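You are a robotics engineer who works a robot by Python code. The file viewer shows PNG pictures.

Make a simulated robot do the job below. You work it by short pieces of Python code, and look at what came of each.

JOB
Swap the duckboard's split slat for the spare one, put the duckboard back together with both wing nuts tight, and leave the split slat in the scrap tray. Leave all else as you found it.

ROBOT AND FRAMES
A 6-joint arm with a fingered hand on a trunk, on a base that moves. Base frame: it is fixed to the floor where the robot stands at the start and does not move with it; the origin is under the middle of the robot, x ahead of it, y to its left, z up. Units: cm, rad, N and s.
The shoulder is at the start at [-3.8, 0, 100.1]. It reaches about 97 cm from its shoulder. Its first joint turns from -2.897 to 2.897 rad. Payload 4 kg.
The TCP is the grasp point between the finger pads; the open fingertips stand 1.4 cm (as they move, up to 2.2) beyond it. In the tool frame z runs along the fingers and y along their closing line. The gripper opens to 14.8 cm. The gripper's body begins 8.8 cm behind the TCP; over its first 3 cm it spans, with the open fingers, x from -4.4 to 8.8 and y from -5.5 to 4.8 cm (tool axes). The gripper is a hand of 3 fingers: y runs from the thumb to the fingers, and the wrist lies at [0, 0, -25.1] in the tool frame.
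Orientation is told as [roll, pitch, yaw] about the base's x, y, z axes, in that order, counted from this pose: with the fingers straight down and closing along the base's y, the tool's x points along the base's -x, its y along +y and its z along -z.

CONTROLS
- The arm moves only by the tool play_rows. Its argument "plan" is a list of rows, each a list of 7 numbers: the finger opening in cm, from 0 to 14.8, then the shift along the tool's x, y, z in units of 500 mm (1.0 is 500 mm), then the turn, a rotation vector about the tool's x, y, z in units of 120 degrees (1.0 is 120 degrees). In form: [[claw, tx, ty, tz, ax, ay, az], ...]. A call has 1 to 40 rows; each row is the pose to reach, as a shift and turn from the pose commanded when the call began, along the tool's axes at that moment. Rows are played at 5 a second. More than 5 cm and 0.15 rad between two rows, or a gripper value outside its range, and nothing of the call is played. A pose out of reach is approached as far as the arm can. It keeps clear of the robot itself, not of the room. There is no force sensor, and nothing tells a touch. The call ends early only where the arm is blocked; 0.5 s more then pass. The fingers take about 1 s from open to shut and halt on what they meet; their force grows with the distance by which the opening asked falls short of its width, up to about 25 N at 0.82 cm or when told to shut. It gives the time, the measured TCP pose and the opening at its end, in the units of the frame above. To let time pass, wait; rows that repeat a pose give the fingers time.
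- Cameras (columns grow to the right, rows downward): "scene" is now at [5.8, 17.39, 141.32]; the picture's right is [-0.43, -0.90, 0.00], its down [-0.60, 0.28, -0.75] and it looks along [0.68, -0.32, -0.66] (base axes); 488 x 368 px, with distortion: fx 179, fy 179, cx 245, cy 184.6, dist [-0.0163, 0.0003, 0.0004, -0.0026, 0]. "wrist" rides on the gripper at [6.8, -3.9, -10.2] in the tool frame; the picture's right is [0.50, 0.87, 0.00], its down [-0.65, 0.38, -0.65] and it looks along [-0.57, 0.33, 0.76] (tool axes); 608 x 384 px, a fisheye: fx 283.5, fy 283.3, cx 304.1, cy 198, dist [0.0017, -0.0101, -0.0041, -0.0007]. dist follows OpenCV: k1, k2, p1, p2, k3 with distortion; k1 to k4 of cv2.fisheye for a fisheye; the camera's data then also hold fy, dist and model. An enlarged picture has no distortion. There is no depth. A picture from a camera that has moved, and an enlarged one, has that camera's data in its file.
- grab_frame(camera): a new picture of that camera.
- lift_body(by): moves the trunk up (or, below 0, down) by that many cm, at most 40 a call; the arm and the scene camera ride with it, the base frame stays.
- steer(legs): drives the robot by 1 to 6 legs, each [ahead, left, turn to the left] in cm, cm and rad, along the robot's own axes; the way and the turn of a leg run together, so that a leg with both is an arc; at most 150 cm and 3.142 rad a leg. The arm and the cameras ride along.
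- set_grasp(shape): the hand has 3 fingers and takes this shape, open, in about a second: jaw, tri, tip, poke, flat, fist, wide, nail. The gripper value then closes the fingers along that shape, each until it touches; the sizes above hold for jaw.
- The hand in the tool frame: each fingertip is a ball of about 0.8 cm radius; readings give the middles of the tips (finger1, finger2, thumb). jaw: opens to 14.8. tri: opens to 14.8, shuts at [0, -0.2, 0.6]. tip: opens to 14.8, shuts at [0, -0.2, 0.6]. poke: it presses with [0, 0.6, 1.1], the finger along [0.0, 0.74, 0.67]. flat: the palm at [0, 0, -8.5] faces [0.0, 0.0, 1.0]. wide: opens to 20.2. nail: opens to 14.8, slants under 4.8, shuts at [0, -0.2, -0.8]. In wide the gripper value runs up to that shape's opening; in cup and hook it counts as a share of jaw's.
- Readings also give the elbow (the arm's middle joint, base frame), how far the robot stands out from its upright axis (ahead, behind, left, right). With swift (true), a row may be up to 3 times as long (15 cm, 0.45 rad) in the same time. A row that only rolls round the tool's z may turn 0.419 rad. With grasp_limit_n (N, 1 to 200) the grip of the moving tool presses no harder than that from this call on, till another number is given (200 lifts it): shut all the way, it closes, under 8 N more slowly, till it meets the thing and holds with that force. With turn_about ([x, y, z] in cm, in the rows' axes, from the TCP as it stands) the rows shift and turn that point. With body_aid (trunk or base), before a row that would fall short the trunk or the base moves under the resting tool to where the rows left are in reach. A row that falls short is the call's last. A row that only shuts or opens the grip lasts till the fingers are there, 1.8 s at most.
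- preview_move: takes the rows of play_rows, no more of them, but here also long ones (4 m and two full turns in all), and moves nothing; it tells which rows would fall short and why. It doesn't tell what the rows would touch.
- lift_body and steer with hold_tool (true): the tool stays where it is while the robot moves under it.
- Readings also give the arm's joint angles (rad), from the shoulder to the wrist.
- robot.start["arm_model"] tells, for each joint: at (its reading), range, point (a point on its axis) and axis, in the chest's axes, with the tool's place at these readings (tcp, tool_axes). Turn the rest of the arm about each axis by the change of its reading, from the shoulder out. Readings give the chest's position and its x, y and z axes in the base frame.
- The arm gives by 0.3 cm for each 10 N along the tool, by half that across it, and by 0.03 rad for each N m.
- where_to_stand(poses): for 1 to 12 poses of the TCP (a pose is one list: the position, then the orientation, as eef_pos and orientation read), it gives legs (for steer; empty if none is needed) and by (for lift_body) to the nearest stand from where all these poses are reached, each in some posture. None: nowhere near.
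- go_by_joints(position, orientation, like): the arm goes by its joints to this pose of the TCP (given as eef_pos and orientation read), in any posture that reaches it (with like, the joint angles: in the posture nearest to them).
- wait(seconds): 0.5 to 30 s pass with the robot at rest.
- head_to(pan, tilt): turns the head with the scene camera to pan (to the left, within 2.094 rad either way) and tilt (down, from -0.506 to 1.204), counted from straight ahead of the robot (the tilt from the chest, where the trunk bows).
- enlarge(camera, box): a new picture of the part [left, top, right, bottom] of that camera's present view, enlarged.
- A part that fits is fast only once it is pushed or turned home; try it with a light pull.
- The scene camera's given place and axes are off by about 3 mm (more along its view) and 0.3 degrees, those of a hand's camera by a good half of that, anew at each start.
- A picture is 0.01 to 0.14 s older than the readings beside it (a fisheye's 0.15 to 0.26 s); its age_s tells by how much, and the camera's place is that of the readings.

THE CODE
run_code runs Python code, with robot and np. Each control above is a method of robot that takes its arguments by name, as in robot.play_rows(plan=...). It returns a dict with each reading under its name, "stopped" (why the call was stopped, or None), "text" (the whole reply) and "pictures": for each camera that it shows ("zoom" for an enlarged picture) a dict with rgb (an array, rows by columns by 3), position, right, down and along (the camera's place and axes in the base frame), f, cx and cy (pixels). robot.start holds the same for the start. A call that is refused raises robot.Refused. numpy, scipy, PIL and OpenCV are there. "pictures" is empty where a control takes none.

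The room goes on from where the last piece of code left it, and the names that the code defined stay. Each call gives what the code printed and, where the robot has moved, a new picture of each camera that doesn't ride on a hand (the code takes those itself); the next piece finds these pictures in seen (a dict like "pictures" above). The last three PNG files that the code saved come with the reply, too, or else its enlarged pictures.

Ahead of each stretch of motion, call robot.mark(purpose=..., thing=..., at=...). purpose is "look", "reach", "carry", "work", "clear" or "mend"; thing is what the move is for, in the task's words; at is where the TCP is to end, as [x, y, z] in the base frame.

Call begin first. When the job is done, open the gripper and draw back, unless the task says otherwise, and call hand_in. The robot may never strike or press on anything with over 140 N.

Request:
begin()

```text
The code runs in /workdir/runs/start0.
clock: 0.0
eef_pos: [22.8, -35.54, 111.04]
orientation: [0.0, 0.001, 0.0]
gripper_width: 14.76
shape: jaw
fingertips: [[7.09, 4.02, 0.6], [-7.03, 4.12, 0.61], [0.05, -8.15, 0.67]]
joint angles: [1.08, 0.051, 0.0, 1.534, 0.175, 1.464, -2.662]
elbow: [6.57, -4.76, 136.33]
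trunk travel left (down, up): [-15.0, 16.7]
robot x, y, heading: [-0.03, 0.27, 0.005]
stands out: [31.1, 31.6, 36.1, 44.6]
chest position: [-6.67, -0.05, 100.59]
chest axes: [[0.9806, 0.0, -0.196], [0.0, 1.0, 0.0], [0.196, 0.0, 0.9806]]
head pan, tilt: [-0.443, 0.719]
at 0 s; pictures: scene
```

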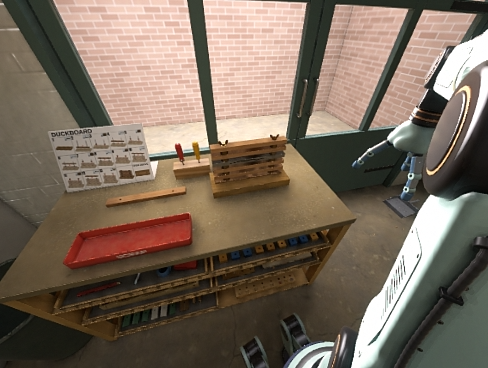

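```python
from PIL import Image
print(robot.start.keys())
print(robot.start['arm_model'])
p=robot.start['pictures']['scene']
print({k:v for k,v in p.items() if k!='rgb'})
def save(pic,name,scale=1):
    im=Image.fromarray(np.asarray(pic['rgb']).astype(np.uint8))
    if scale!=1: im=im.resize((int(im.width*scale),int(im.height*scale)),Image.LANCZOS)
    im.save(name)
r=robot.enlarge(camera='scene',box=[45,115,160,200]); z1=r['pictures']['zoom']; save(z1,'a.png'); print(r['text'])
r=robot.enlarge(camera='scene',box=[200,125,300,200]); z2=r['pictures']['zoom']; save(z2,'b.png')
r=robot.enlarge(camera='scene',box=[95,135,220,225]); z3=r['pictures']['zoom']; save(z3,'c.png')
print(z2['rgb'].shape,{k:v for k,v in z2.items() if k!='rgb'})
```

```text
dict_keys(['stopped', 'text', 'clock', 'eef_pos', 'orientation', 'gripper_width', 'shape', 'fingertips', 'joint angles', 'elbow', 'trunk travel left (down, up)', 'robot x, y, heading', 'stands out', 'chest position', 'chest axes', 'head pan, tilt', 'pictures', 'arm_model'])
{'at': [1.08001, 0.05061, 0.0, 1.53449, 0.17541, 1.46398, -2.66163], 'range': [[-2.86234, 2.86234], [-1.46608, 2.05949], [0.0, 0.0], [0.03491, 2.56563], [-2.86234, 2.86234], [-2.00713, 2.00713], [-3.00197, 3.00197]], 'point': [[3.0, 0.0, -16.75], [3.0, 0.0, 0.0], [3.27, -0.5, 11.22], [5.68, -5.02, 37.2], [10.92, -14.82, 40.84], [21.99, -35.54, 40.51], [23.37, -35.54, 33.64]], 'axis': [[0.0, 0.0, -1.0], [0.882, 0.4713, 0.0], [0.0, 0.0, 0.0], [0.882, 0.4713, 0.0], [0.4712, -0.8819, -0.0143], [0.8696, 0.4619, 0.1744], [0.1967, 0.0, -0.9805]], 'slides': [False, False, False, False, False, False, False], 'tcp': [26.92, -35.54, 15.93], 'tool_axes': [[-0.9805, -0.0002, -0.1967], [-0.0002, 1.0, 0.0], [0.1967, 0.0, -0.9805]]}
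{'position': array([  5.8 ,  17.39, 141.32]), 'right': array([-0.4282, -0.9037,  0.    ]), 'down': array([-0.5956,  0.2823, -0.752 ]), 'along': array([ 0.6796, -0.322 , -0.6591]), 'f': 179.0, 'cx': 245.0, 'cy': 184.6, 'fy': 179.0, 'dist': array([-0.0163,  0.0003,  0.0004, -0.0026,  0.    ]), 'model': 'radial', 'age_s': 0.035}
4.14 times; it has an f, cx and cy of its own
(372, 488, 3) {'position': array([  5.8 ,  17.39, 141.32]), 'right': array([-0.4282, -0.9037,  0.    ]), 'down': array([-0.5956,  0.2823, -0.752 ]), 'along': array([ 0.6796, -0.322 , -0.6591]), 'f': 869.9, 'cx': 218.5, 'cy': 294.1, 'age_s': 0.035}
at 0 s; pictures: a.png, b.png, c.png
```

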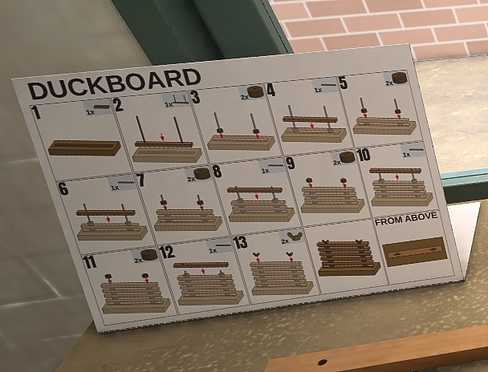

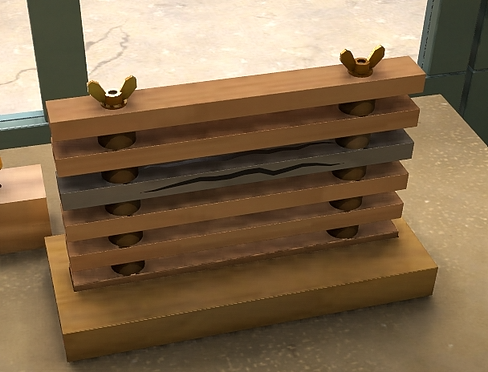

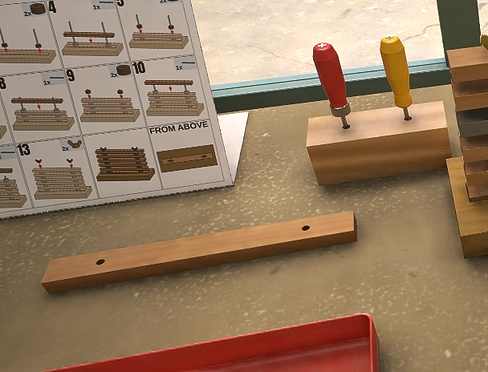

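```python
r=robot.enlarge(camera='scene',box=[48,125,105,170]); save(r['pictures']['zoom'],'a.png',2); print(r['text'])
r=robot.enlarge(camera='scene',box=[98,120,155,165]); save(r['pictures']['zoom'],'b.png',2)
r=robot.enlarge(camera='scene',box=[55,150,155,200]); save(r['pictures']['zoom'],'c.png',2)
```

```text
8.11 times; it has an f, cx and cy of its own
at 0 s; pictures: a.png, b.png, c.png
```

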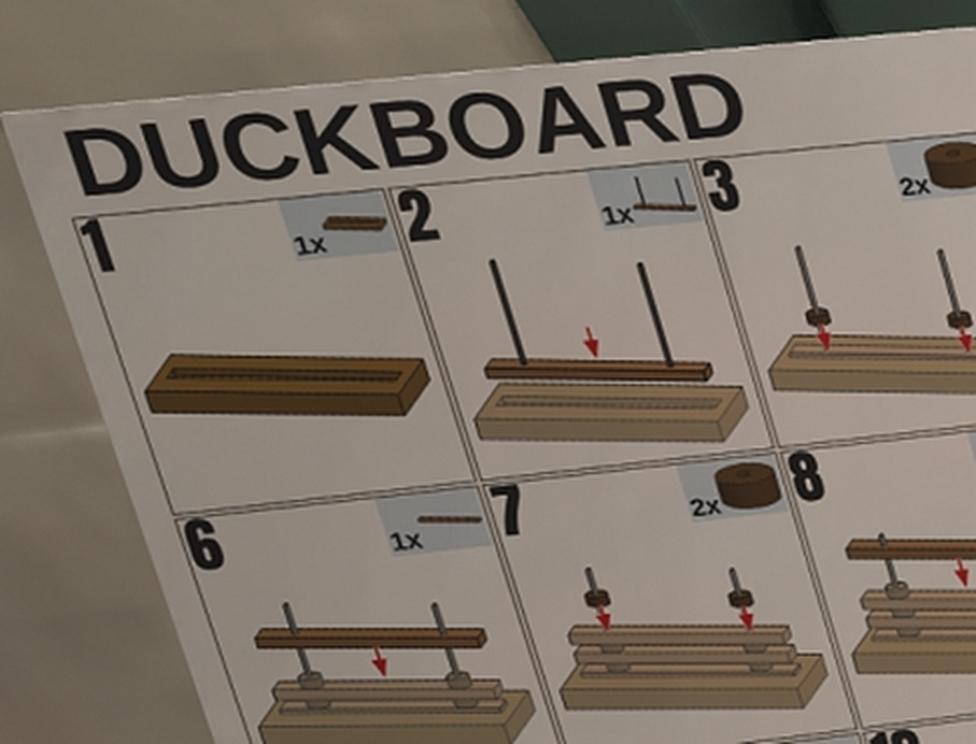

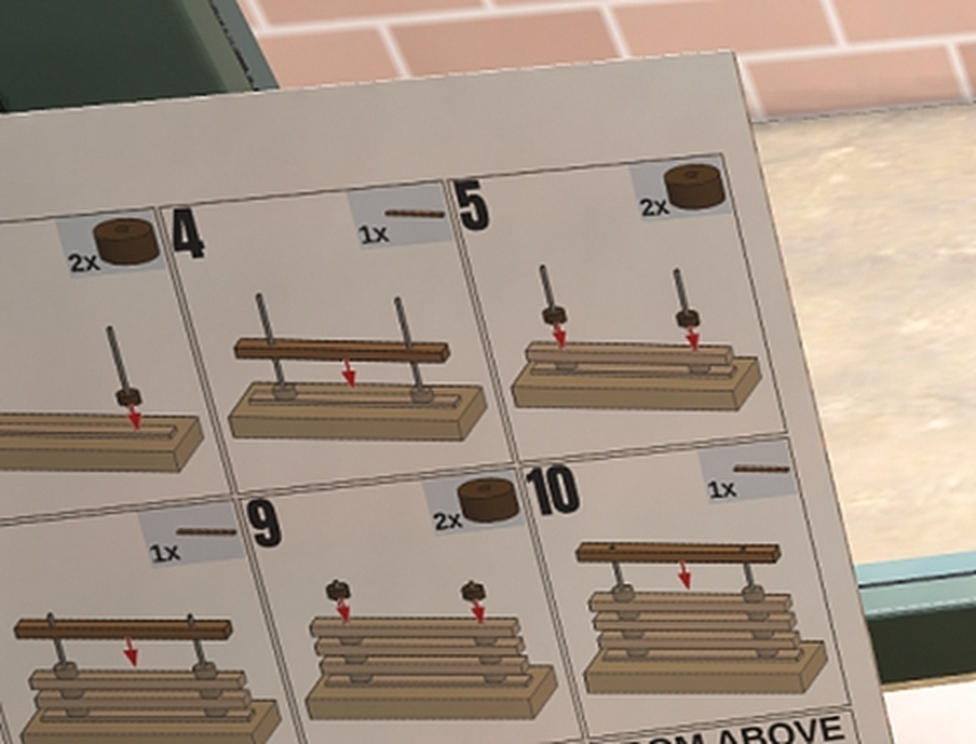

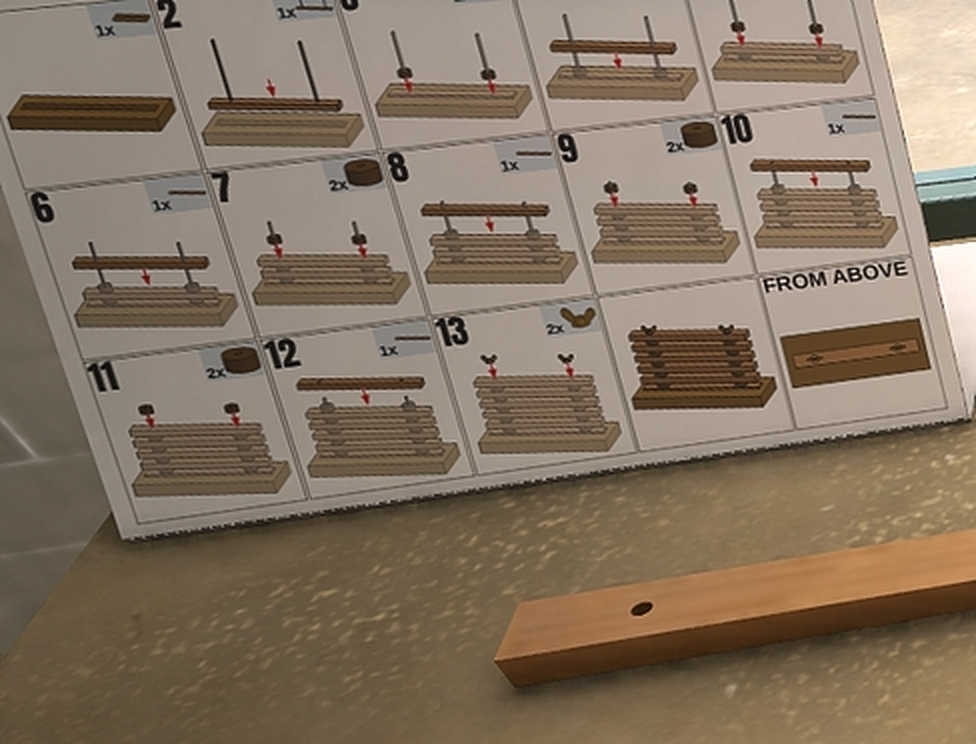

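```python
r=robot.enlarge(camera='scene',box=[203,135,253,200]); zl=r['pictures']['zoom']; save(zl,'a.png',2); print(r['text'])
r=robot.enlarge(camera='scene',box=[248,128,298,193]); zr=r['pictures']['zoom'];save(zr,'b.png',2)
r=robot.grab_frame(camera='wrist'); w0=r['pictures']['wrist']; save(w0,'c.png',1.5); print({k:v for k,v in w0.items() if k!='rgb'})
print(zl['rgb'].shape,{k:v for k,v in zl.items() if k!='rgb'})
print(zr['rgb'].shape,{k:v for k,v in zr.items() if k!='rgb'})
```

```text
5.72 times; it has an f, cx and cy of its own
{'position': array([ 16.13, -39.43, 121.2 ]), 'right': array([-5.012e-01,  8.652e-01,  6.000e-04]), 'down': array([0.6537, 0.3782, 0.6554]), 'along': array([ 0.567 ,  0.3289, -0.7552]), 'f': 283.5, 'cx': 304.1, 'cy': 198.0, 'fy': 283.3, 'dist': array([ 0.0017, -0.0101, -0.0041, -0.0007]), 'model': 'fisheye', 'age_s': 0.253}
(372, 488, 3) {'position': array([  5.8 ,  17.39, 141.32]), 'right': array([-0.4282, -0.9037,  0.    ]), 'down': array([-0.5956,  0.2823, -0.752 ]), 'along': array([ 0.6796, -0.322 , -0.6591]), 'f': 1023.0, 'cx': 340.9, 'cy': 284.1, 'age_s': 0.035}
(372, 488, 3) {'position': array([  5.8 ,  17.39, 141.32]), 'right': array([-0.4282, -0.9037,  0.    ]), 'down': array([-0.5956,  0.2823, -0.752 ]), 'along': array([ 0.6796, -0.322 , -0.6591]), 'f': 1020.3, 'cx': 83.2, 'cy': 324.2, 'age_s': 0.035}
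at 0 s; pictures: a.png, b.png, c.png
```

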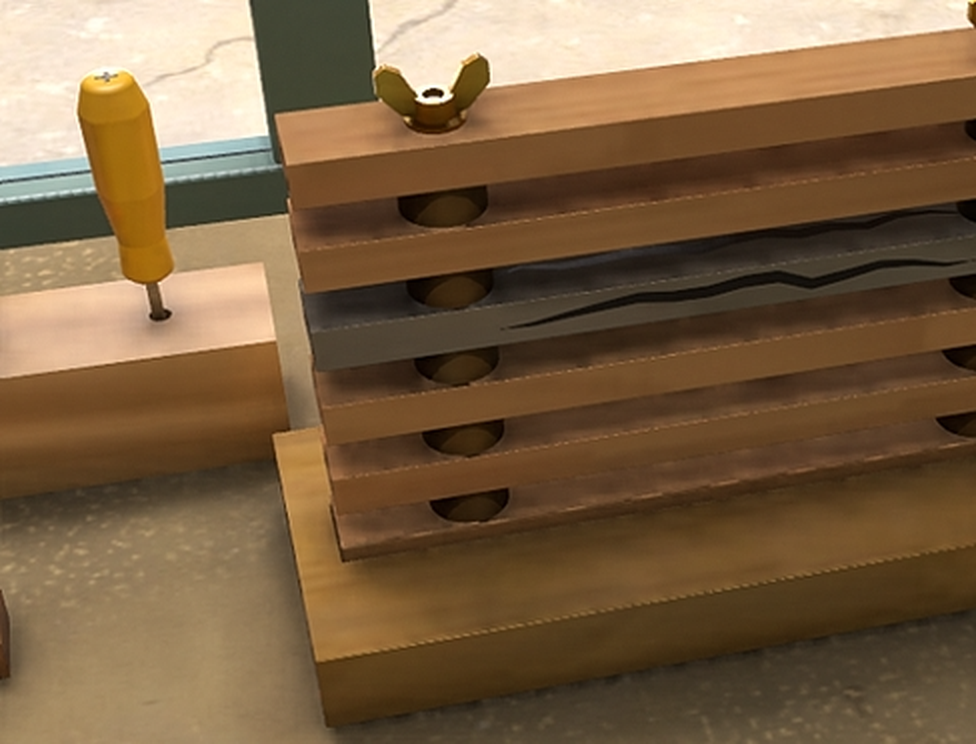

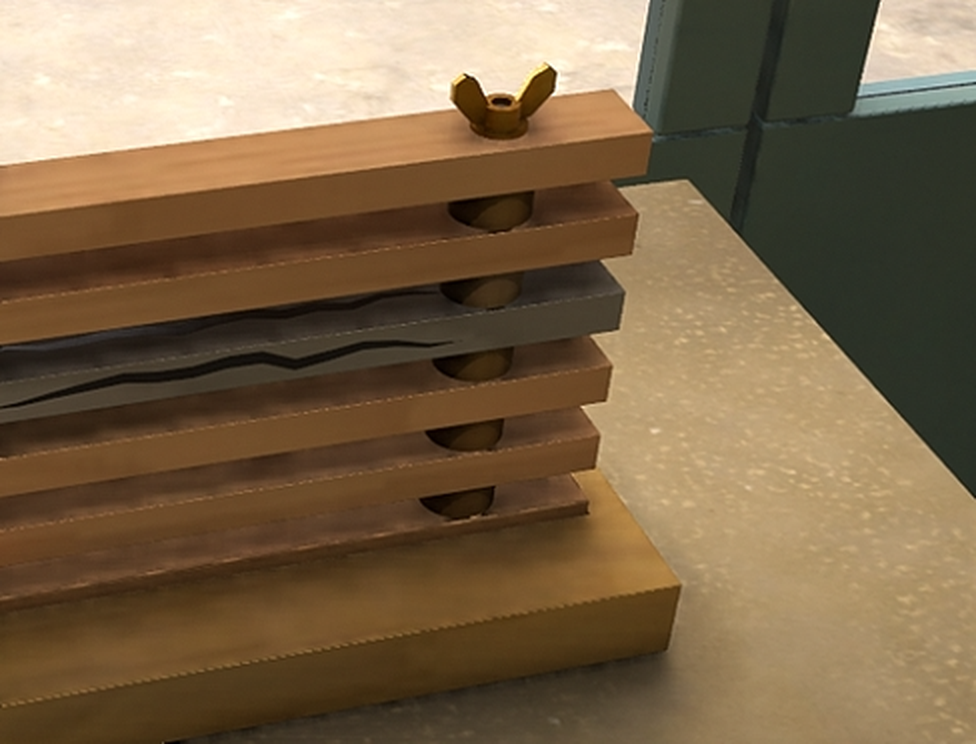

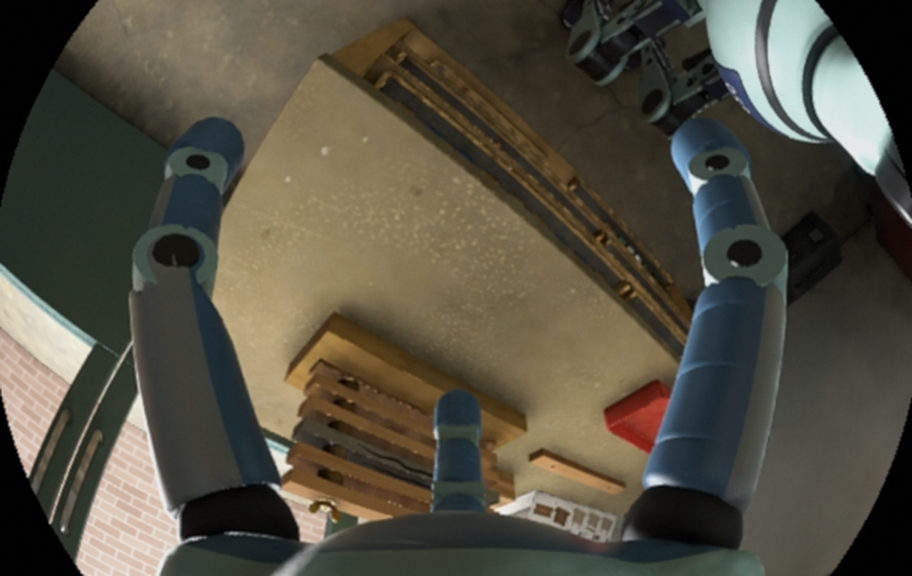

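```python
import cv2
from scipy.spatial.transform import Rotation as Rot
from scipy.optimize import least_squares
np.set_printoptions(precision=3,suppress=True,linewidth=150)
def cam_R(p): return np.array([p['right'],p['down'],p['along']],float)
def ray(p,u,v):
    fx=p['f']; fy=p.get('fy',fx) or fx
    K=np.array([[fx,0,p['cx']],[0,fy,p['cy']],[0,0,1.]])
    pt=np.array([[[u,v]]],float)
    m=p.get('model')
    if m=='fisheye':
        xd=np.array([(u-p['cx'])/fx,(v-p['cy'])/fy]); td=np.linalg.norm(xd); k=p['dist']; th=td
        for i in range(20):
            f=th*(1+k[0]*th**2+k[1]*th**4+k[2]*th**6+k[3]*th**8)-td
            df=1+3*k[0]*th**2+5*k[1]*th**4+7*k[2]*th**6+9*k[3]*th**8
            th-=f/df
        d=np.array([*(xd/max(td,1e-9)*np.sin(th)),np.cos(th)])
    elif m=='radial':
        x=cv2.undistortPoints(pt,K,np.array(p['dist'],float))[0,0]; d=np.array([x[0],x[1],1.])
    else: d=np.array([(u-p['cx'])/fx,(v-p['cy'])/fy,1.])
    d=cam_R(p).T@d
    return np.array(p['position'],float),d/np.linalg.norm(d)
def proj(p,X):
    X=np.atleast_2d(np.array(X,float)); c=(X-p['position'])@cam_R(p).T
    fx=p['f']; fy=p.get('fy',fx) or fx; m=p.get('model')
    if m=='fisheye':
        r=np.hypot(c[:,0],c[:,1]); th=np.arctan2(r,c[:,2]); k=p['dist']
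        td=th*(1+k[0]*th**2+k[1]*th**4+k[2]*th**6+k[3]*th**8)
        x=c[:,0]/np.maximum(r,1e-9)*td; y=c[:,1]/np.maximum(r,1e-9)*td
    else:
        x=c[:,0]/c[:,2]; y=c[:,1]/c[:,2]
        if m=='radial':
            k1,k2,p1,p2,k3=p['dist']; r2=x*x+y*y; s=1+k1*r2+k2*r2**2+k3*r2**3
            x,y=x*s+2*p1*x*y+p2*(r2+2*x*x), y*s+p1*(r2+2*y*y)+2*p2*x*y
    return np.stack([fx*x+p['cx'],fy*y+p['cy']],1)
def onz(p,u,v,z):
    o,d=ray(p,u,v); return o+d*(z-o[2])/d[2]
def tri(rays):
    A=np.zeros((3,3));b=np.zeros(3)
    for o,d in rays:
        M=np.eye(3)-np.outer(d,d);A+=M;b+=M@o
    X=np.linalg.solve(A,b)
    return X,[round(float(np.linalg.norm(np.cross(X-o,d))),2) for o,d in rays]
def zoom(cam,box,name=None,scale=2):
    z=robot.enlarge(camera=cam,box=[int(round(b)) for b in box])['pictures']['zoom']
    if name: save(z,name,scale)
    return z
wz1=zoom('wrist',[175,195,305,365],'a.png',2)
wz2=zoom('wrist',[300,240,450,370],'b.png',2)
print(wz1['rgb'].shape,{k:v for k,v in wz1.items() if k!='rgb'})
print(wz2['rgb'].shape,{k:v for k,v in wz2.items() if k!='rgb'})
sz4=zoom('scene',[240,140,370,250],'c.png',2)
```

```text
(608, 608, 3) {'position': array([ 16.13, -39.43, 121.2 ]), 'right': array([-0.501,  0.865,  0.001]), 'down': array([0.654, 0.378, 0.655]), 'along': array([ 0.567,  0.329, -0.755]), 'f': 817.2, 'cx': 533.6, 'cy': 9.0, 'age_s': 0.253}
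(608, 608, 3) {'position': array([ 16.13, -39.43, 121.2 ]), 'right': array([-0.501,  0.865,  0.001]), 'down': array([0.654, 0.378, 0.655]), 'along': array([ 0.567,  0.329, -0.755]), 'f': 892.9, 'cx': 14.5, 'cy': -112.9, 'age_s': 0.253}
at 0 s; pictures: a.png, b.png, c.png
```

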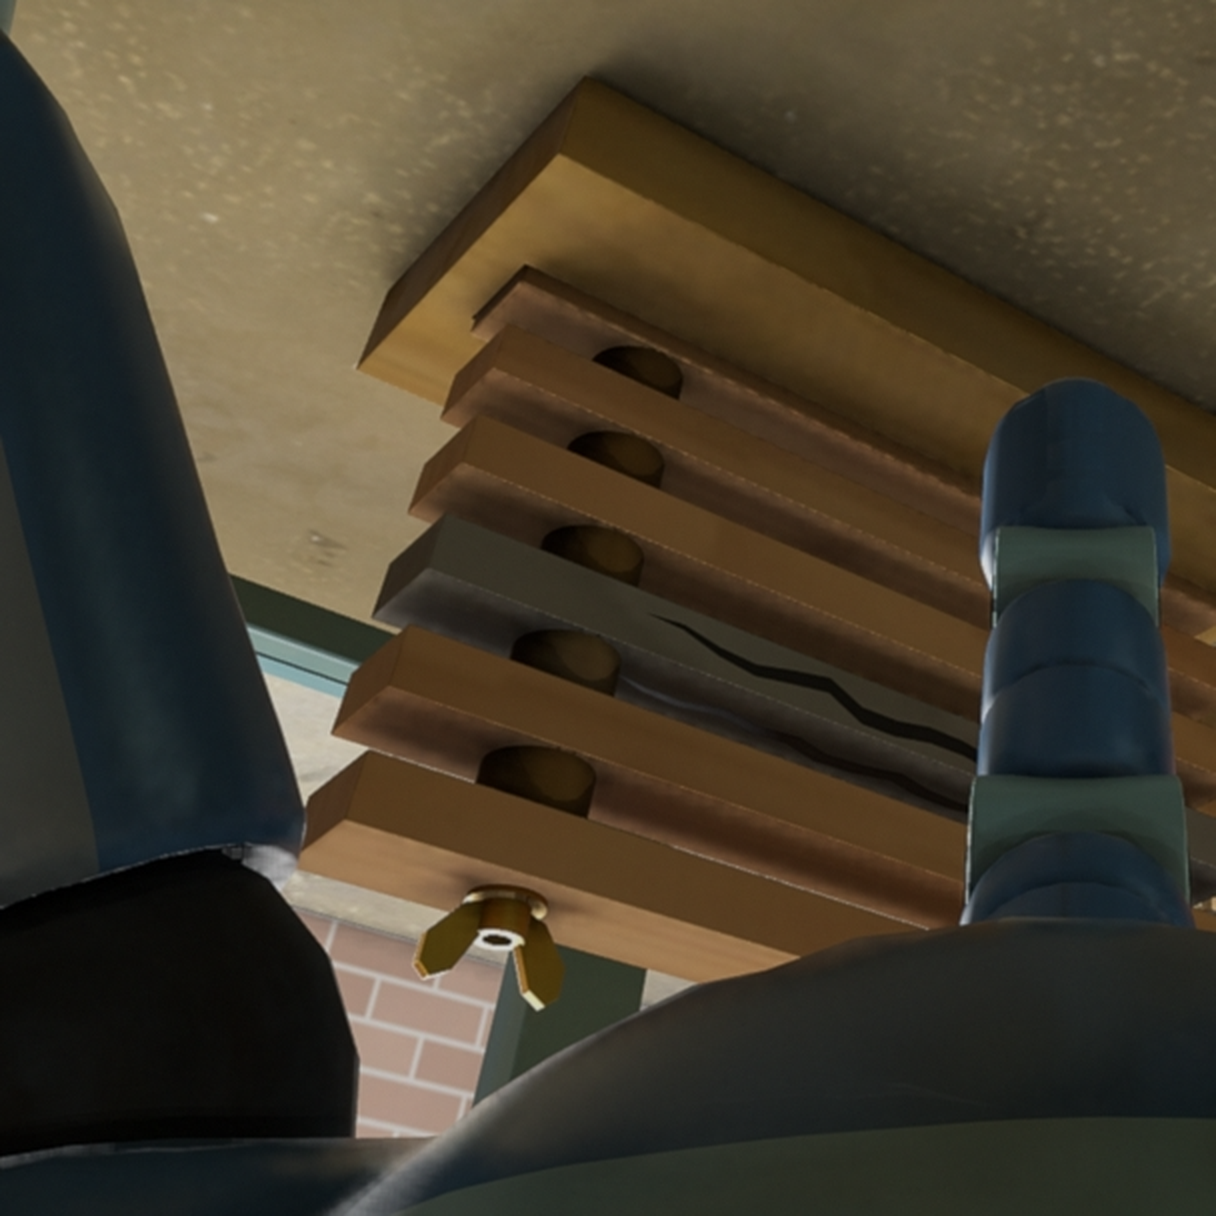

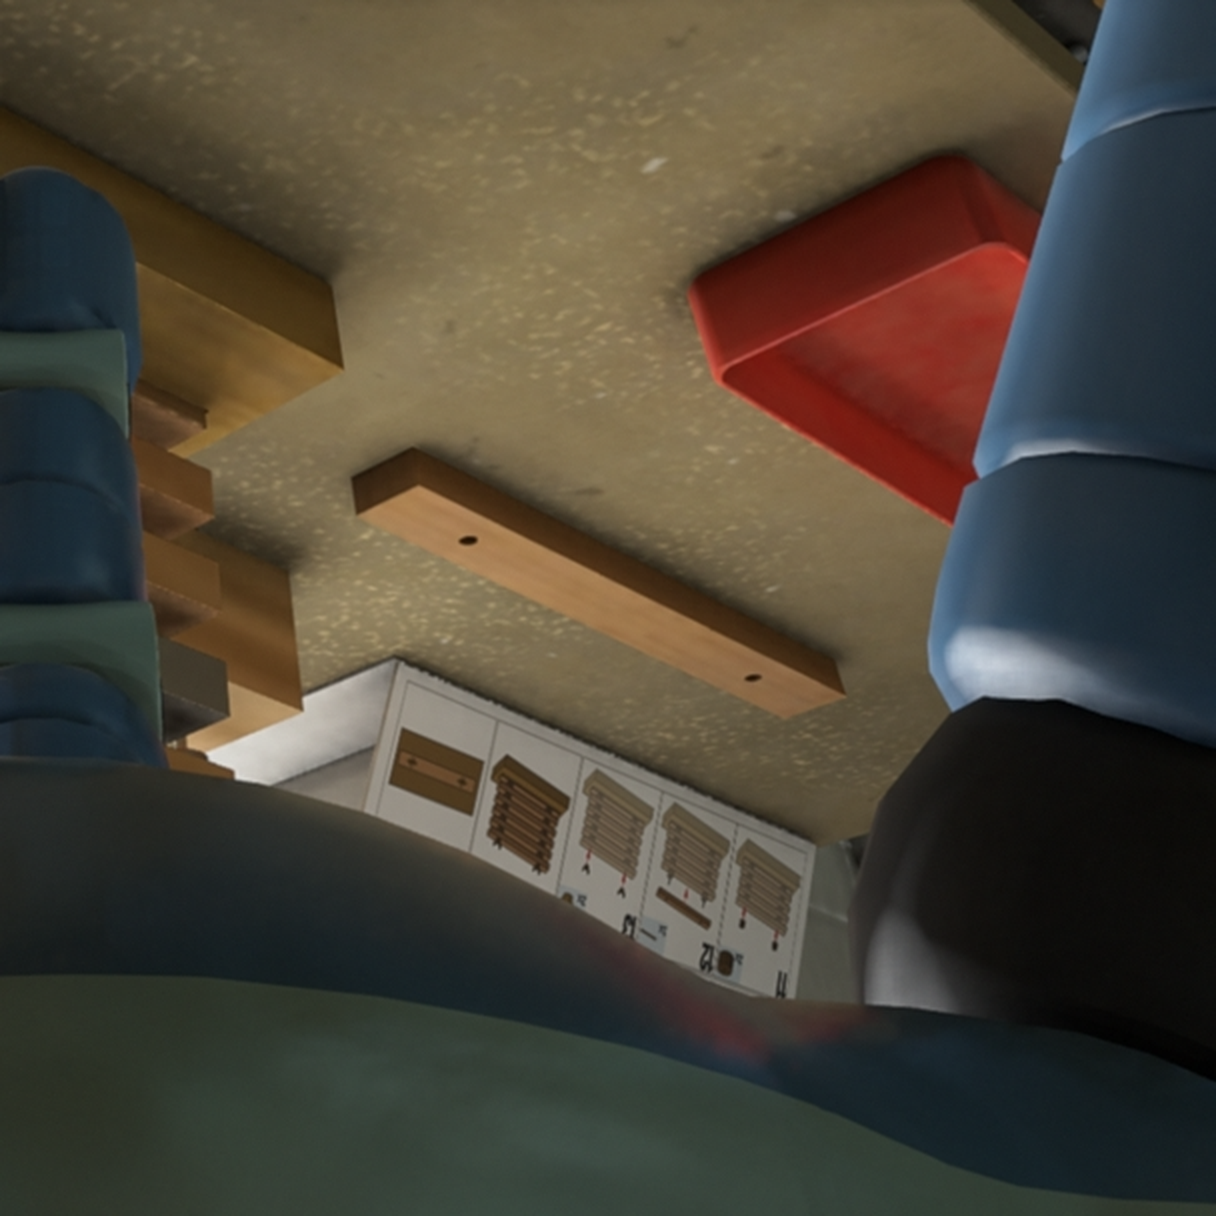

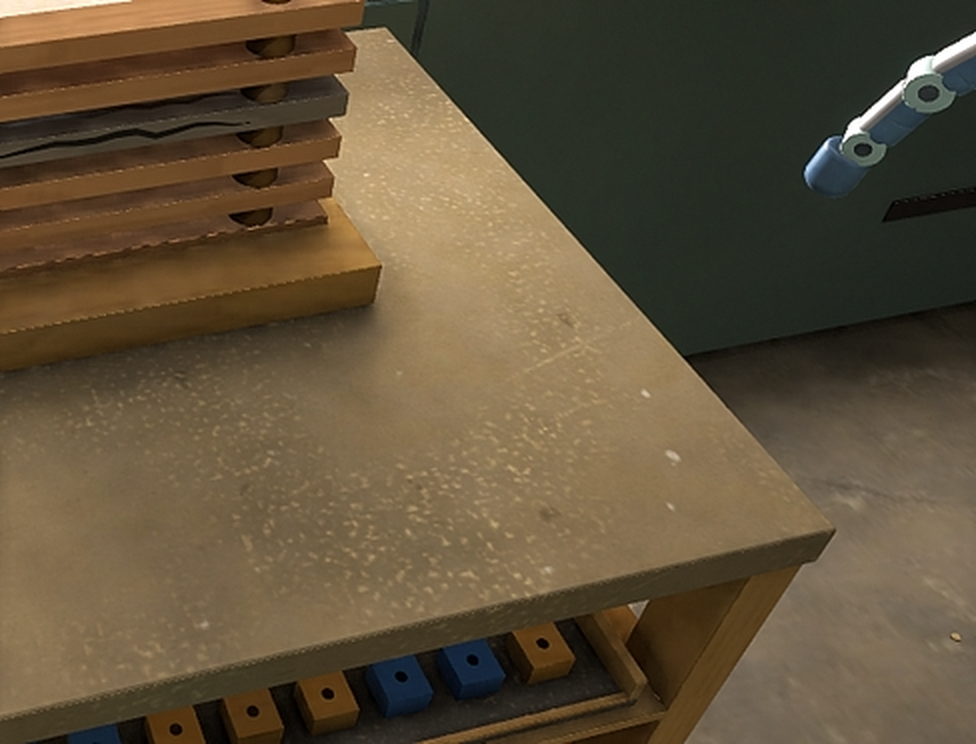

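```python
def R2(p,u,v,s=2): return ray(p,(u+.5)/s-.5,(v+.5)/s-.5)
def Z2(p,u,v,z,s=2): return onz(p,(u+.5)/s-.5,(v+.5)/s-.5,z)
P={}
for n,a,b in [('jig FR top',R2(zr,681,586),R2(wz1,560,153)),('jig FR bot',R2(zr,668,649),R2(wz1,586,77)),
 ('top slat FR top',R2(zr,652,133),R2(wz1,346,819)),('top slat FR bot',R2(zr,646,174),R2(wz1,368,750)),
 ('s2 FR top',R2(zr,638,214),R2(wz1,388,686)),('s2 FR bot',R2(zr,633,253),R2(wz1,408,625)),
 ('s2 BR top',R2(zr,612,181),R2(wz1,332,733)),
 ('s3 FR top',R2(zr,624,292),R2(wz1,428,568)),('s3 FR bot',R2(zr,619,329),R2(wz1,446,514)),
 ('s4 FR top',R2(zr,612,366),R2(wz1,463,462)),('s5 FR top',R2(zr,600,435),R2(wz1,495,367)),('s6 FR top',R2(zr,588,501),R2(wz1,523,280)),
 ('nutR hole',R2(zr,502,101),R2(wz1,496,938)),
 ('nutR wingR',R2(zr,547,65),R2(wz1,423,972)),('nutR wingL',R2(zr,459,77),R2(wz1,537,1003)),
 ('jig FL top',R2(zl,316,662),R2(wz2,343,368)),('jig FL bot',R2(zl,327,726),R2(wz2,331,283)),
 ('spare holeR',R2(z3,305,228,1),R2(wz2,468,540)),('spare holeL',R2(z3,100,262,1),R2(wz2,753,678)),
 ('spare FR top',R2(z3,356,227,1),R2(wz2,418,484)),('spare FL top',R2(z3,41,283,1),R2(wz2,845,694)),
 ('table FR',R2(sz4,835,531),R2(w0,320,57,1.5)),
 ]:
    X,e=tri([a,b]);P[n]=X;print(n,X,e)
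```

```text
jig FR top [ 60.214 -34.341  82.   ] [0.47, 0.47]
jig FR bot [ 60.111 -34.31   78.267] [0.48, 0.48]
top slat FR top [ 66.71  -33.496 101.723] [0.33, 0.33]
top slat FR bot [ 66.658 -33.52   99.848] [0.36, 0.36]
s2 FR top [ 66.733 -33.533  97.926] [0.38, 0.38]
s2 FR bot [ 66.622 -33.546  96.078] [0.4, 0.4]
s2 BR top [ 69.73  -34.269  98.074] [0.17, 0.17]
s3 FR top [ 66.696 -33.493  94.122] [0.4, 0.4]
s3 FR bot [ 66.591 -33.492  92.282] [0.42, 0.42]
s4 FR top [ 66.611 -33.484  90.332] [0.42, 0.42]
s5 FR top [ 66.551 -33.457  86.567] [0.47, 0.47]
s6 FR top [ 66.565 -33.463  82.716] [0.51, 0.51]
nutR hole [ 69.722 -28.008 102.912] [0.37, 0.37]
nutR wingR [ 69.504 -29.845 104.2  ] [0.37, 0.37]
nutR wingL [ 70.36  -26.222 104.112] [0.31, 0.31]
jig FL top [67.405  4.935 82.153] [0.42, 0.42]
jig FL bot [67.404  4.902 78.244] [0.5, 0.5]
spare holeR [79.754 22.097 79.972] [0.37, 0.37]
spare holeL [84.196 45.606 80.058] [0.31, 0.31]
spare FR top [76.367 16.168 80.361] [0.58, 0.58]
spare FL top [83.365 51.787 79.973] [0.33, 0.33]
table FR [ 28.351 -48.285  78.348] [0.59, 0.59]
at 0 s; pictures: none, as the robot has not moved
```

```python
s0=robot.start['pictures']['scene']
T=78.3
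for n,(u,v,z) in {'table FR':(357,218,T),'table FL':(1,302,T),'table BR':(291,144,T),'front mid':(200,254,T),'tray FL':(64,264,T+3.5),'tray FR':(192,240,T+3.5),'tray BR':(190,213,T+3.5),'tray BL':(79,233,T+3.5),
  'wheel1':(250,340,8),'wheel2':(290,316,8),'sheet L':(66,193,T),'sheet R':(154,179,T),'holder FL':(175,179,T),'holder FR':(209,174,T),'shelf low':(260,296,15)}.items():
    print(n,onz(s0,u,v,z))
print('nutL',Z2(zl,433,94,102.9),'nutR',Z2(zr,502,101,102.9))
print('top slat',Z2(zl,276,114,101.7),Z2(zl,285,165,101.7),Z2(zr,612,89,101.7),Z2(zr,652,133,101.7))
print('jig',Z2(zl,273,434,82),Z2(zl,316,662,82),Z2(zr,681,586,82))
for poses in ([[69.7,-28,103,0,0,0],[74,-4.4,103,0,0,0],[72,-16,110,0,0,0]],
  [[69.7,-28,103,0,0,0],[74,-4.4,103,0,0,0],[72,-16,110,0,0,0],[82,34,79.5,0,0,0],[57,36,82,0,0,0],[48,-15,79.5,0,0,0]]):
    r=robot.where_to_stand(poses=poses);print(r['text'])
zoom('scene',[200,250,380,368],'a.png',2);
zoom('scene',[50,190,210,290],'b.png',2);
```

```text
table FR [ 29.116 -48.81   78.3  ]
table FL [53.14  78.555 78.3  ]
table BR [ 96.813 -62.638  78.3  ]
front mid [42.633 18.366 78.3  ]
tray FL [56.523 60.898 81.8  ]
tray FR [47.289 19.586 81.8  ]
tray BR [60.593 17.408 81.8  ]
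tray BL [68.971 58.669 81.8  ]
wheel1 [20.301  7.14   8.   ]
wheel2 [ 19.859 -20.266   8.   ]
sheet L [104.114  72.075  78.3  ]
sheet R [96.649 30.15  78.3  ]
holder FL [91.64  19.607 78.3  ]
holder FR [87.929  1.278 78.3  ]
shelf low [35.991 -7.47  15.   ]
nutL [ 74.769  -4.6   102.9  ] nutR [ 70.44 -28.51 102.9 ]
top slat [ 78.037   0.858 101.7  ] [ 74.088   1.703 101.7  ] [ 71.397 -34.814 101.7  ] [ 67.335 -33.992 101.7  ]
jig [84.084  1.84  82.   ] [68.175  4.785 82.   ] [ 60.844 -34.697  82.   ]
legs: None
by: None
legs: None
by: None
at 0 s; pictures: scene, a.png, b.png
```

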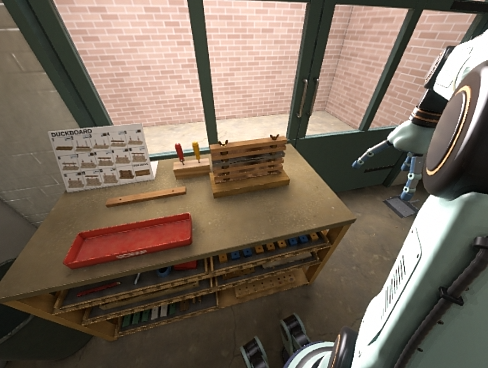

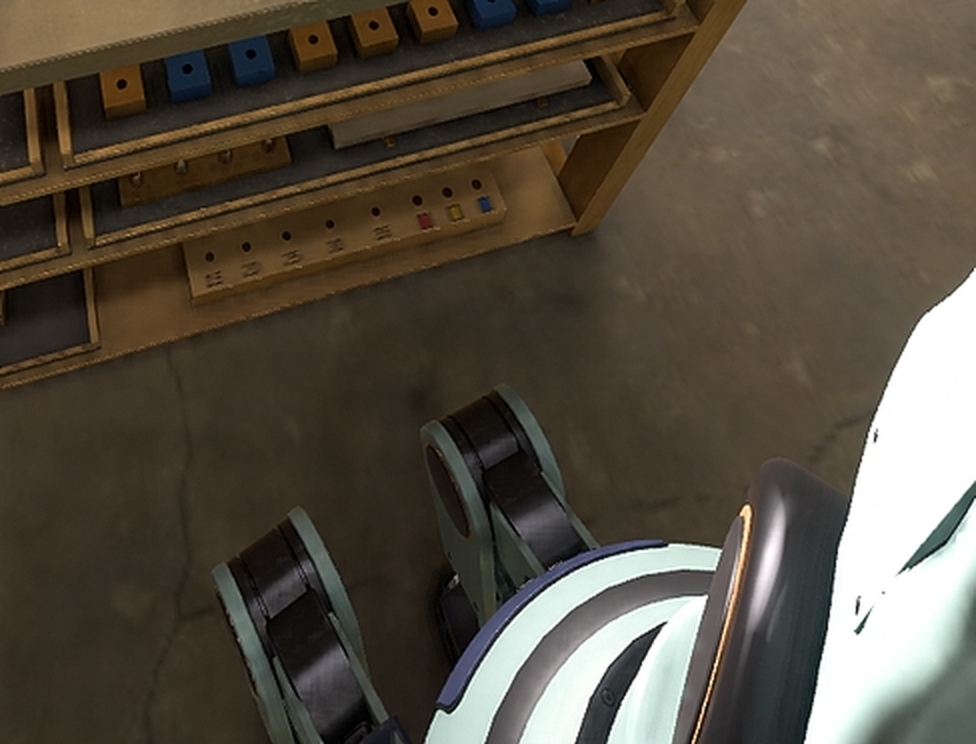

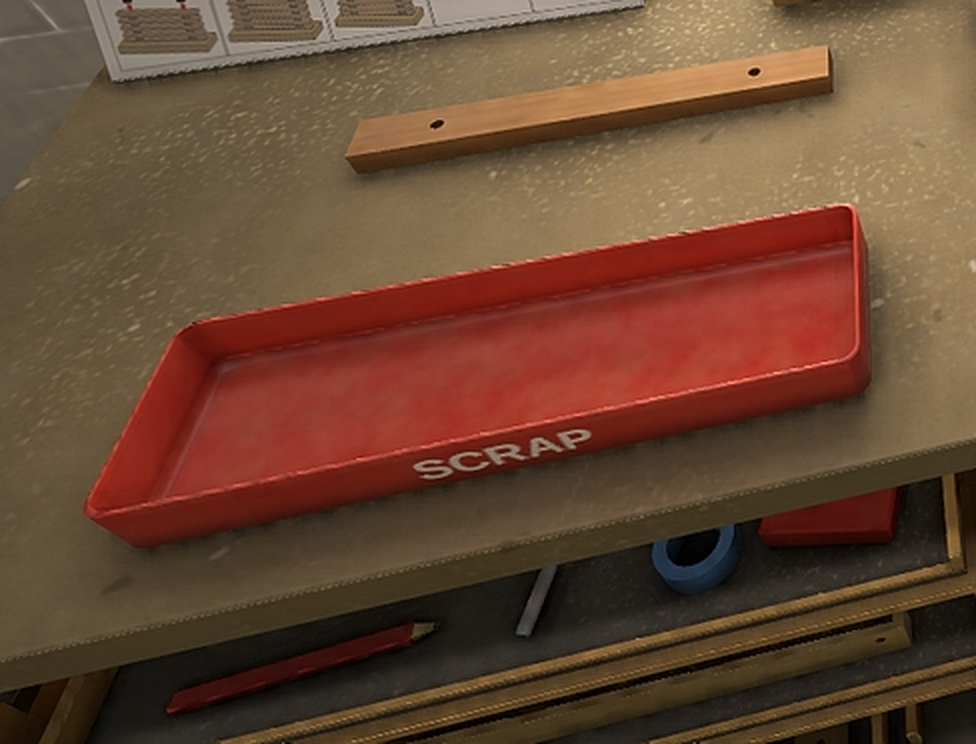

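```python
for poses in ([[69.7,-28,103,0,0,0]],[[74,-4.4,103,0,0,0]],[[72,-16,110,0,0,0]],[[72,-16,101,0,0,0]],[[82,34,79.5,0,0,0]],[[57,36,82,0,0,0]],[[48,-15,79.5,0,0,0]],[[74,-4.4,103,0,-0.3,0]],[[74,-4.4,103,0,0.3,0]],[[74,-4.4,103,0,0,1.57]],[[74,-4.4,103,0,0,-1.57]]):
    r=robot.where_to_stand(poses=poses);print(poses,r['text'].replace('\n',' '))
AM=robot.start['arm_model']
q0=np.array(AM['at']);AX=np.array(AM['axis'],float);PT=np.array(AM['point'],float);RG=np.array(AM['range'])
def fk_chest(q,pts=False):
    Rm=np.eye(3);t=np.zeros(3);out=[]
    for i in range(7):
        out.append(Rm@PT[i]+t)
        if np.linalg.norm(AX[i])<.5: continue
        a=AX[i]/np.linalg.norm(AX[i]);Ri=Rot.from_rotvec(a*(q[i]-q0[i])).as_matrix()
        t=Rm@(PT[i]-Ri@PT[i])+t;Rm=Rm@Ri
    p=Rm@np.array(AM['tcp'])+t;Rt=Rm@np.array(AM['tool_axes']).T
    return (p,Rt,out) if pts else (p,Rt)
Cp=np.array(robot.start['chest position']);CR=np.array(robot.start['chest axes']).T
p,Rt,o=fk_chest(q0,True);print(CR@p+Cp,CR@Rt);print([CR@x+Cp for x in o])
p,Rt,o=fk_chest(np.zeros(7),True);print(p,Rt,np.array(o))
```

```text
[[69.7, -28, 103, 0, 0, 0]] legs: [[52.5, -82.5, 0.0]] by: 10.0
[[74, -4.4, 103, 0, 0, 0]] legs: None by: None
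[[72, -16, 110, 0, 0, 0]] legs: None by: None
[[72, -16, 101, 0, 0, 0]] legs: [[7.5, -7.5, 0.0], [0.0, 0.0, 1.047]] by: 10.0
[[82, 34, 79.5, 0, 0, 0]] legs: [[22.5, 60.0, 0.0]] by: 0.0
[[57, 36, 82, 0, 0, 0]] legs: [[7.5, 15.0, 0.0]] by: 0.0
[[48, -15, 79.5, 0, 0, 0]] legs: [] by: 0.0
[[74, -4.4, 103, 0, -0.3, 0]] legs: [[7.5, 0.0, 0.0]] by: 10.0
[[74, -4.4, 103, 0, 0.3, 0]] legs: None by: None
[[74, -4.4, 103, 0, 0, 1.57]] legs: None by: None
[[74, -4.4, 103, 0, 0, -1.57]] legs: None by: None
[ 22.85  -35.59  110.935] [[-1.    -0.     0.001]
 [-0.     1.     0.   ]
 [-0.001  0.    -1.   ]]
[array([-7.011, -0.05 , 83.577]), array([ -3.728,  -0.05 , 100.002]), array([ -1.264,  -0.55 , 110.951]), array([  6.191,  -5.07 , 135.955]), array([ 12.043, -14.87 , 138.497]), array([ 22.833, -35.59 , 136.004]), array([ 22.84 , -35.59 , 128.997])]
[ 2.994  0.007 97.064] [[ 0. -1. -0.]
 [ 1.  0.  0.]
 [-0. -0.  1.]] [[  3.      0.    -16.75 ]
 [  3.      0.     -0.   ]
 [  3.      0.002  11.234]
 [  6.801  -0.002  37.44 ]
 [  3.003   0.001  48.5  ]
 [  2.997   0.     71.994]
 [  2.995   0.002  79.001]]
at 0 s; pictures: scene
```

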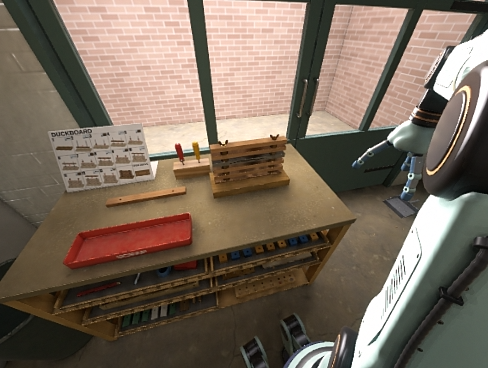

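```python
robot.mark(purpose='reach',thing='right wing nut',at=[70,-28,108])
r=robot.lift_body(by=15);print(r['text'])
```

```text
clock: 2.4
eef_pos: [22.64, -35.66, 126.01]
orientation: [0.0, -0.004, 0.0]
gripper_width: 14.76
shape: jaw
fingertips: [[7.09, 4.02, 0.6], [-7.03, 4.12, 0.61], [0.05, -8.15, 0.67]]
joint angles: [1.045, 0.068, 0.0, 1.585, 0.089, 1.438, -2.627]
elbow: [5.21, -5.43, 151.82]
trunk travel left (down, up): [-30.0, 1.7]
robot x, y, heading: [-0.04, 0.27, 0.005]
stands out: [30.9, 26.0, 36.1, 44.6]
chest position: [-4.72, 0.02, 115.54]
chest axes: [[0.9951, 0.0, -0.0986], [0.0, 1.0, 0.0], [0.0986, 0.0, 0.9951]]
head pan, tilt: [-0.443, 0.719]
at 2 s; pictures: scene
```

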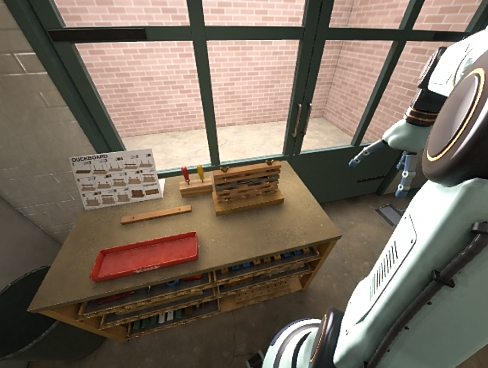

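```python
st=r
s1=seen['scene'];print({k:v for k,v in s1.items() if k!='rgb'})
w1=robot.grab_frame(camera='wrist')['pictures']['wrist'];save(w1,'a.png',2)
sb1=zoom('scene',[200,260,360,368],'b.png',2)
sd1=zoom('scene',[205,150,295,220],'c.png',2)
for poses in ([[69.7,-28,103,0,0,0],[74,-4.4,103,0,0,0],[72,-16,110,0,0,0]],
  [[69.7,-28,103,0,0,0],[74,-4.4,103,0,0,0],[72,-16,110,0,0,0],[82,34,79.5,0,0,0],[57,36,82,0,0,0],[48,-15,79.5,0,0,0]],[[74,-4.4,103,0,0,0]],[[82,34,79.5,0,0,0]]):
    print(robot.where_to_stand(poses=poses)['text'].replace('\n',' '))
```

```text
{'position': array([  4.37,  17.4 , 156.47]), 'right': array([-0.428, -0.904, -0.001]), 'down': array([-0.594,  0.282, -0.753]), 'along': array([ 0.681, -0.322, -0.658]), 'f': 179.0, 'cx': 245.0, 'cy': 184.6, 'fy': 179.0, 'dist': array([-0.016,  0.   ,  0.   , -0.003,  0.   ]), 'model': 'radial', 'age_s': 0.022}
legs: [[7.5, -7.5, 0.0], [0.0, 0.0, 1.047]] by: 0.0
legs: None by: None
legs: [[7.5, 0.0, 0.0], [0.0, 0.0, 1.047]] by: 0.0
legs: [[22.5, 60.0, 0.0]] by: 0.0
at 2 s; pictures: scene, a.png, b.png, c.png
```

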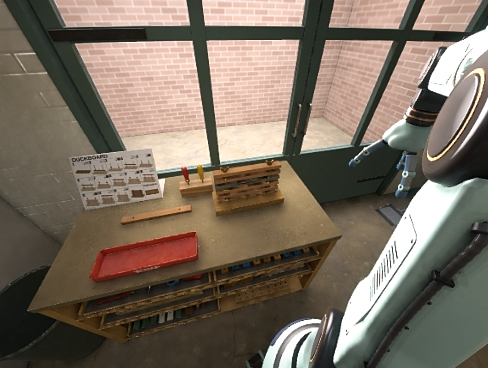

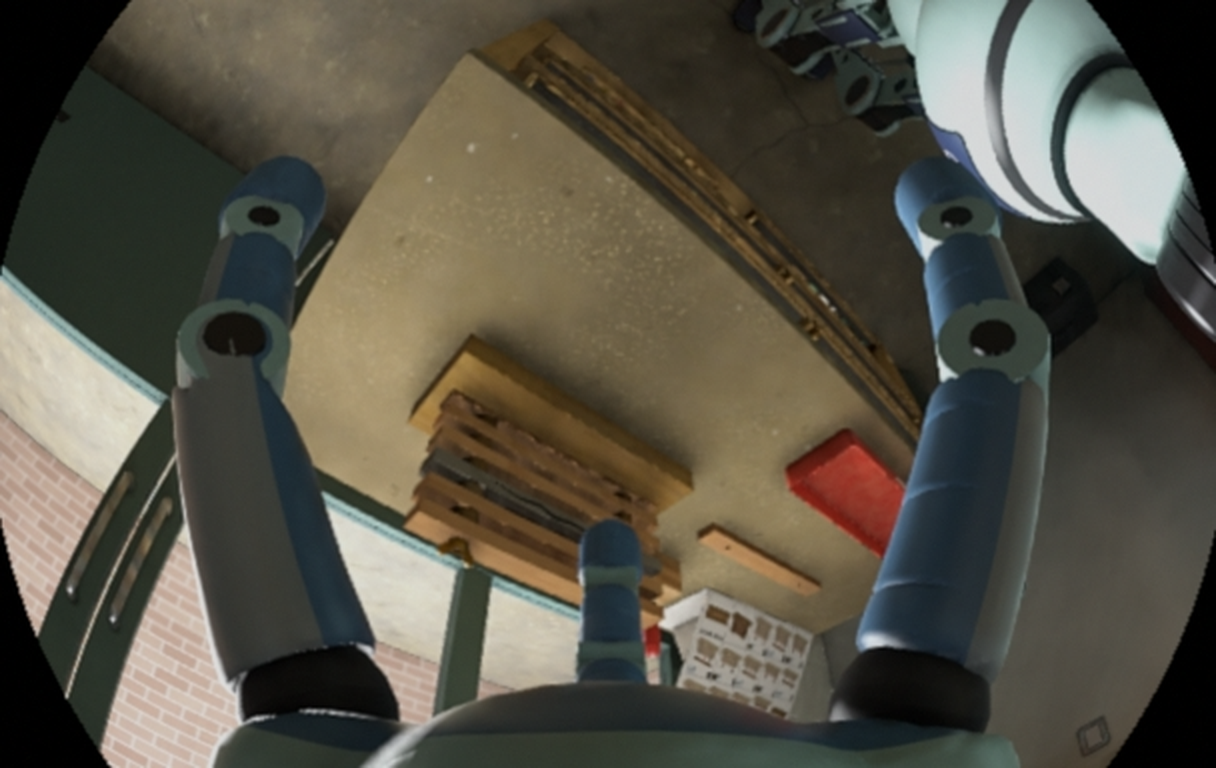

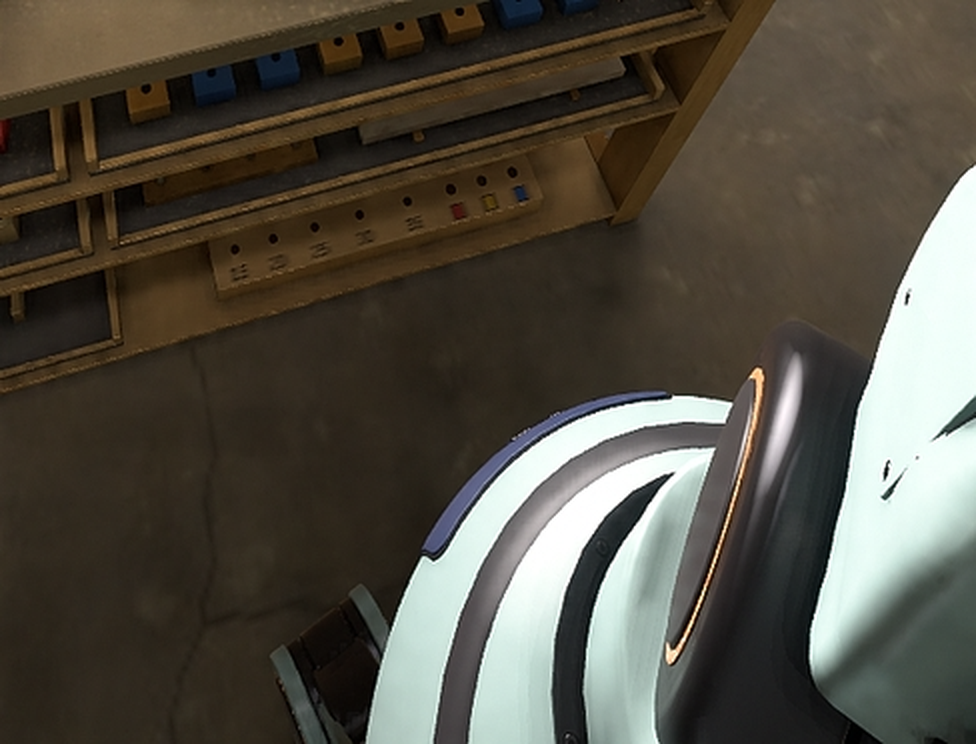

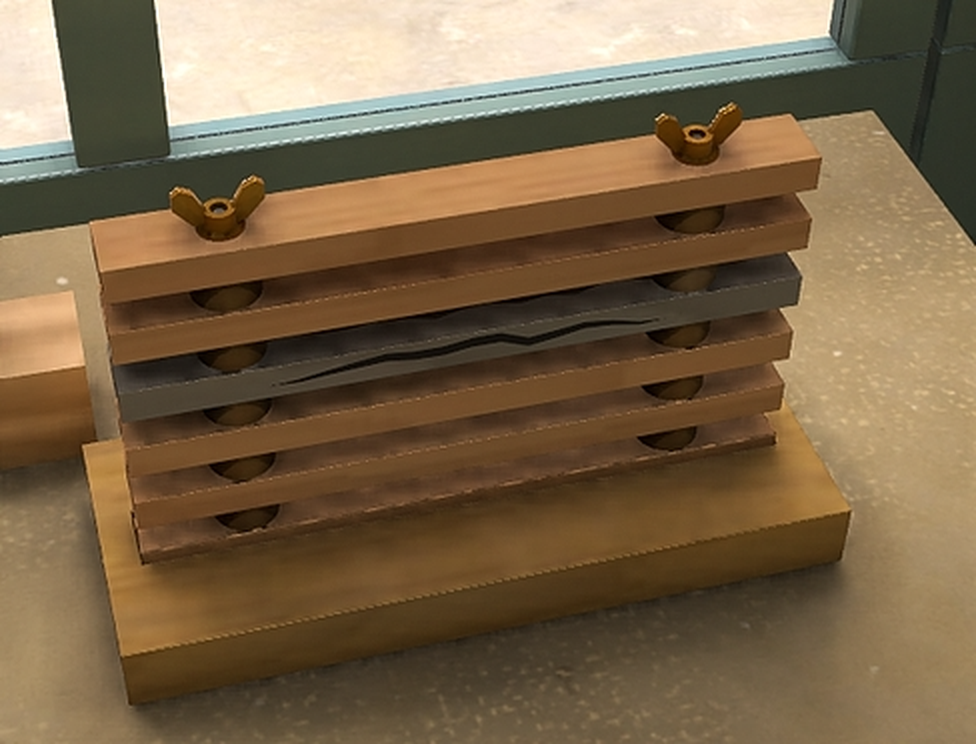

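```python
o,d=R2(sb1,315,618)
for y in (9,10,11): print('knee',o+d*(y-o[1])/d[1])
o,d=R2(sb1,552,412)
for y in (-2,0,2): print('pelvis front',o+d*(y-o[1])/d[1])
print('leg foot',Z2(sb1,625,222,0), Z2(sb1,0,392,3))
wf=zoom('wrist',[350,0,490,100],'a.png',2)
n=np.array([0.982,-0.188,0]);t=np.array([0.188,0.982,0])
for uv in [(815,78),(880,135)]:
    print('feet?',Z2(w1,*uv,2),Z2(w1,*uv,50))
```

```text
knee [12.651  9.    24.112]
knee [11.665 10.    39.869]
knee [10.679 11.    55.626]
pelvis front [10.375 -2.    86.43 ]
pelvis front [ 9.756  0.    93.651]
pelvis front [  9.137   2.    100.871]
leg foot [ 30.255 -47.08    0.   ] [46.863 32.347  3.   ]
feet? [ 6.661 11.238  2.   ] [ 9.956 -6.903 50.   ]
feet? [ 7.414 34.388  2.   ] [10.44   7.972 50.   ]
at 2 s; pictures: a.png
```

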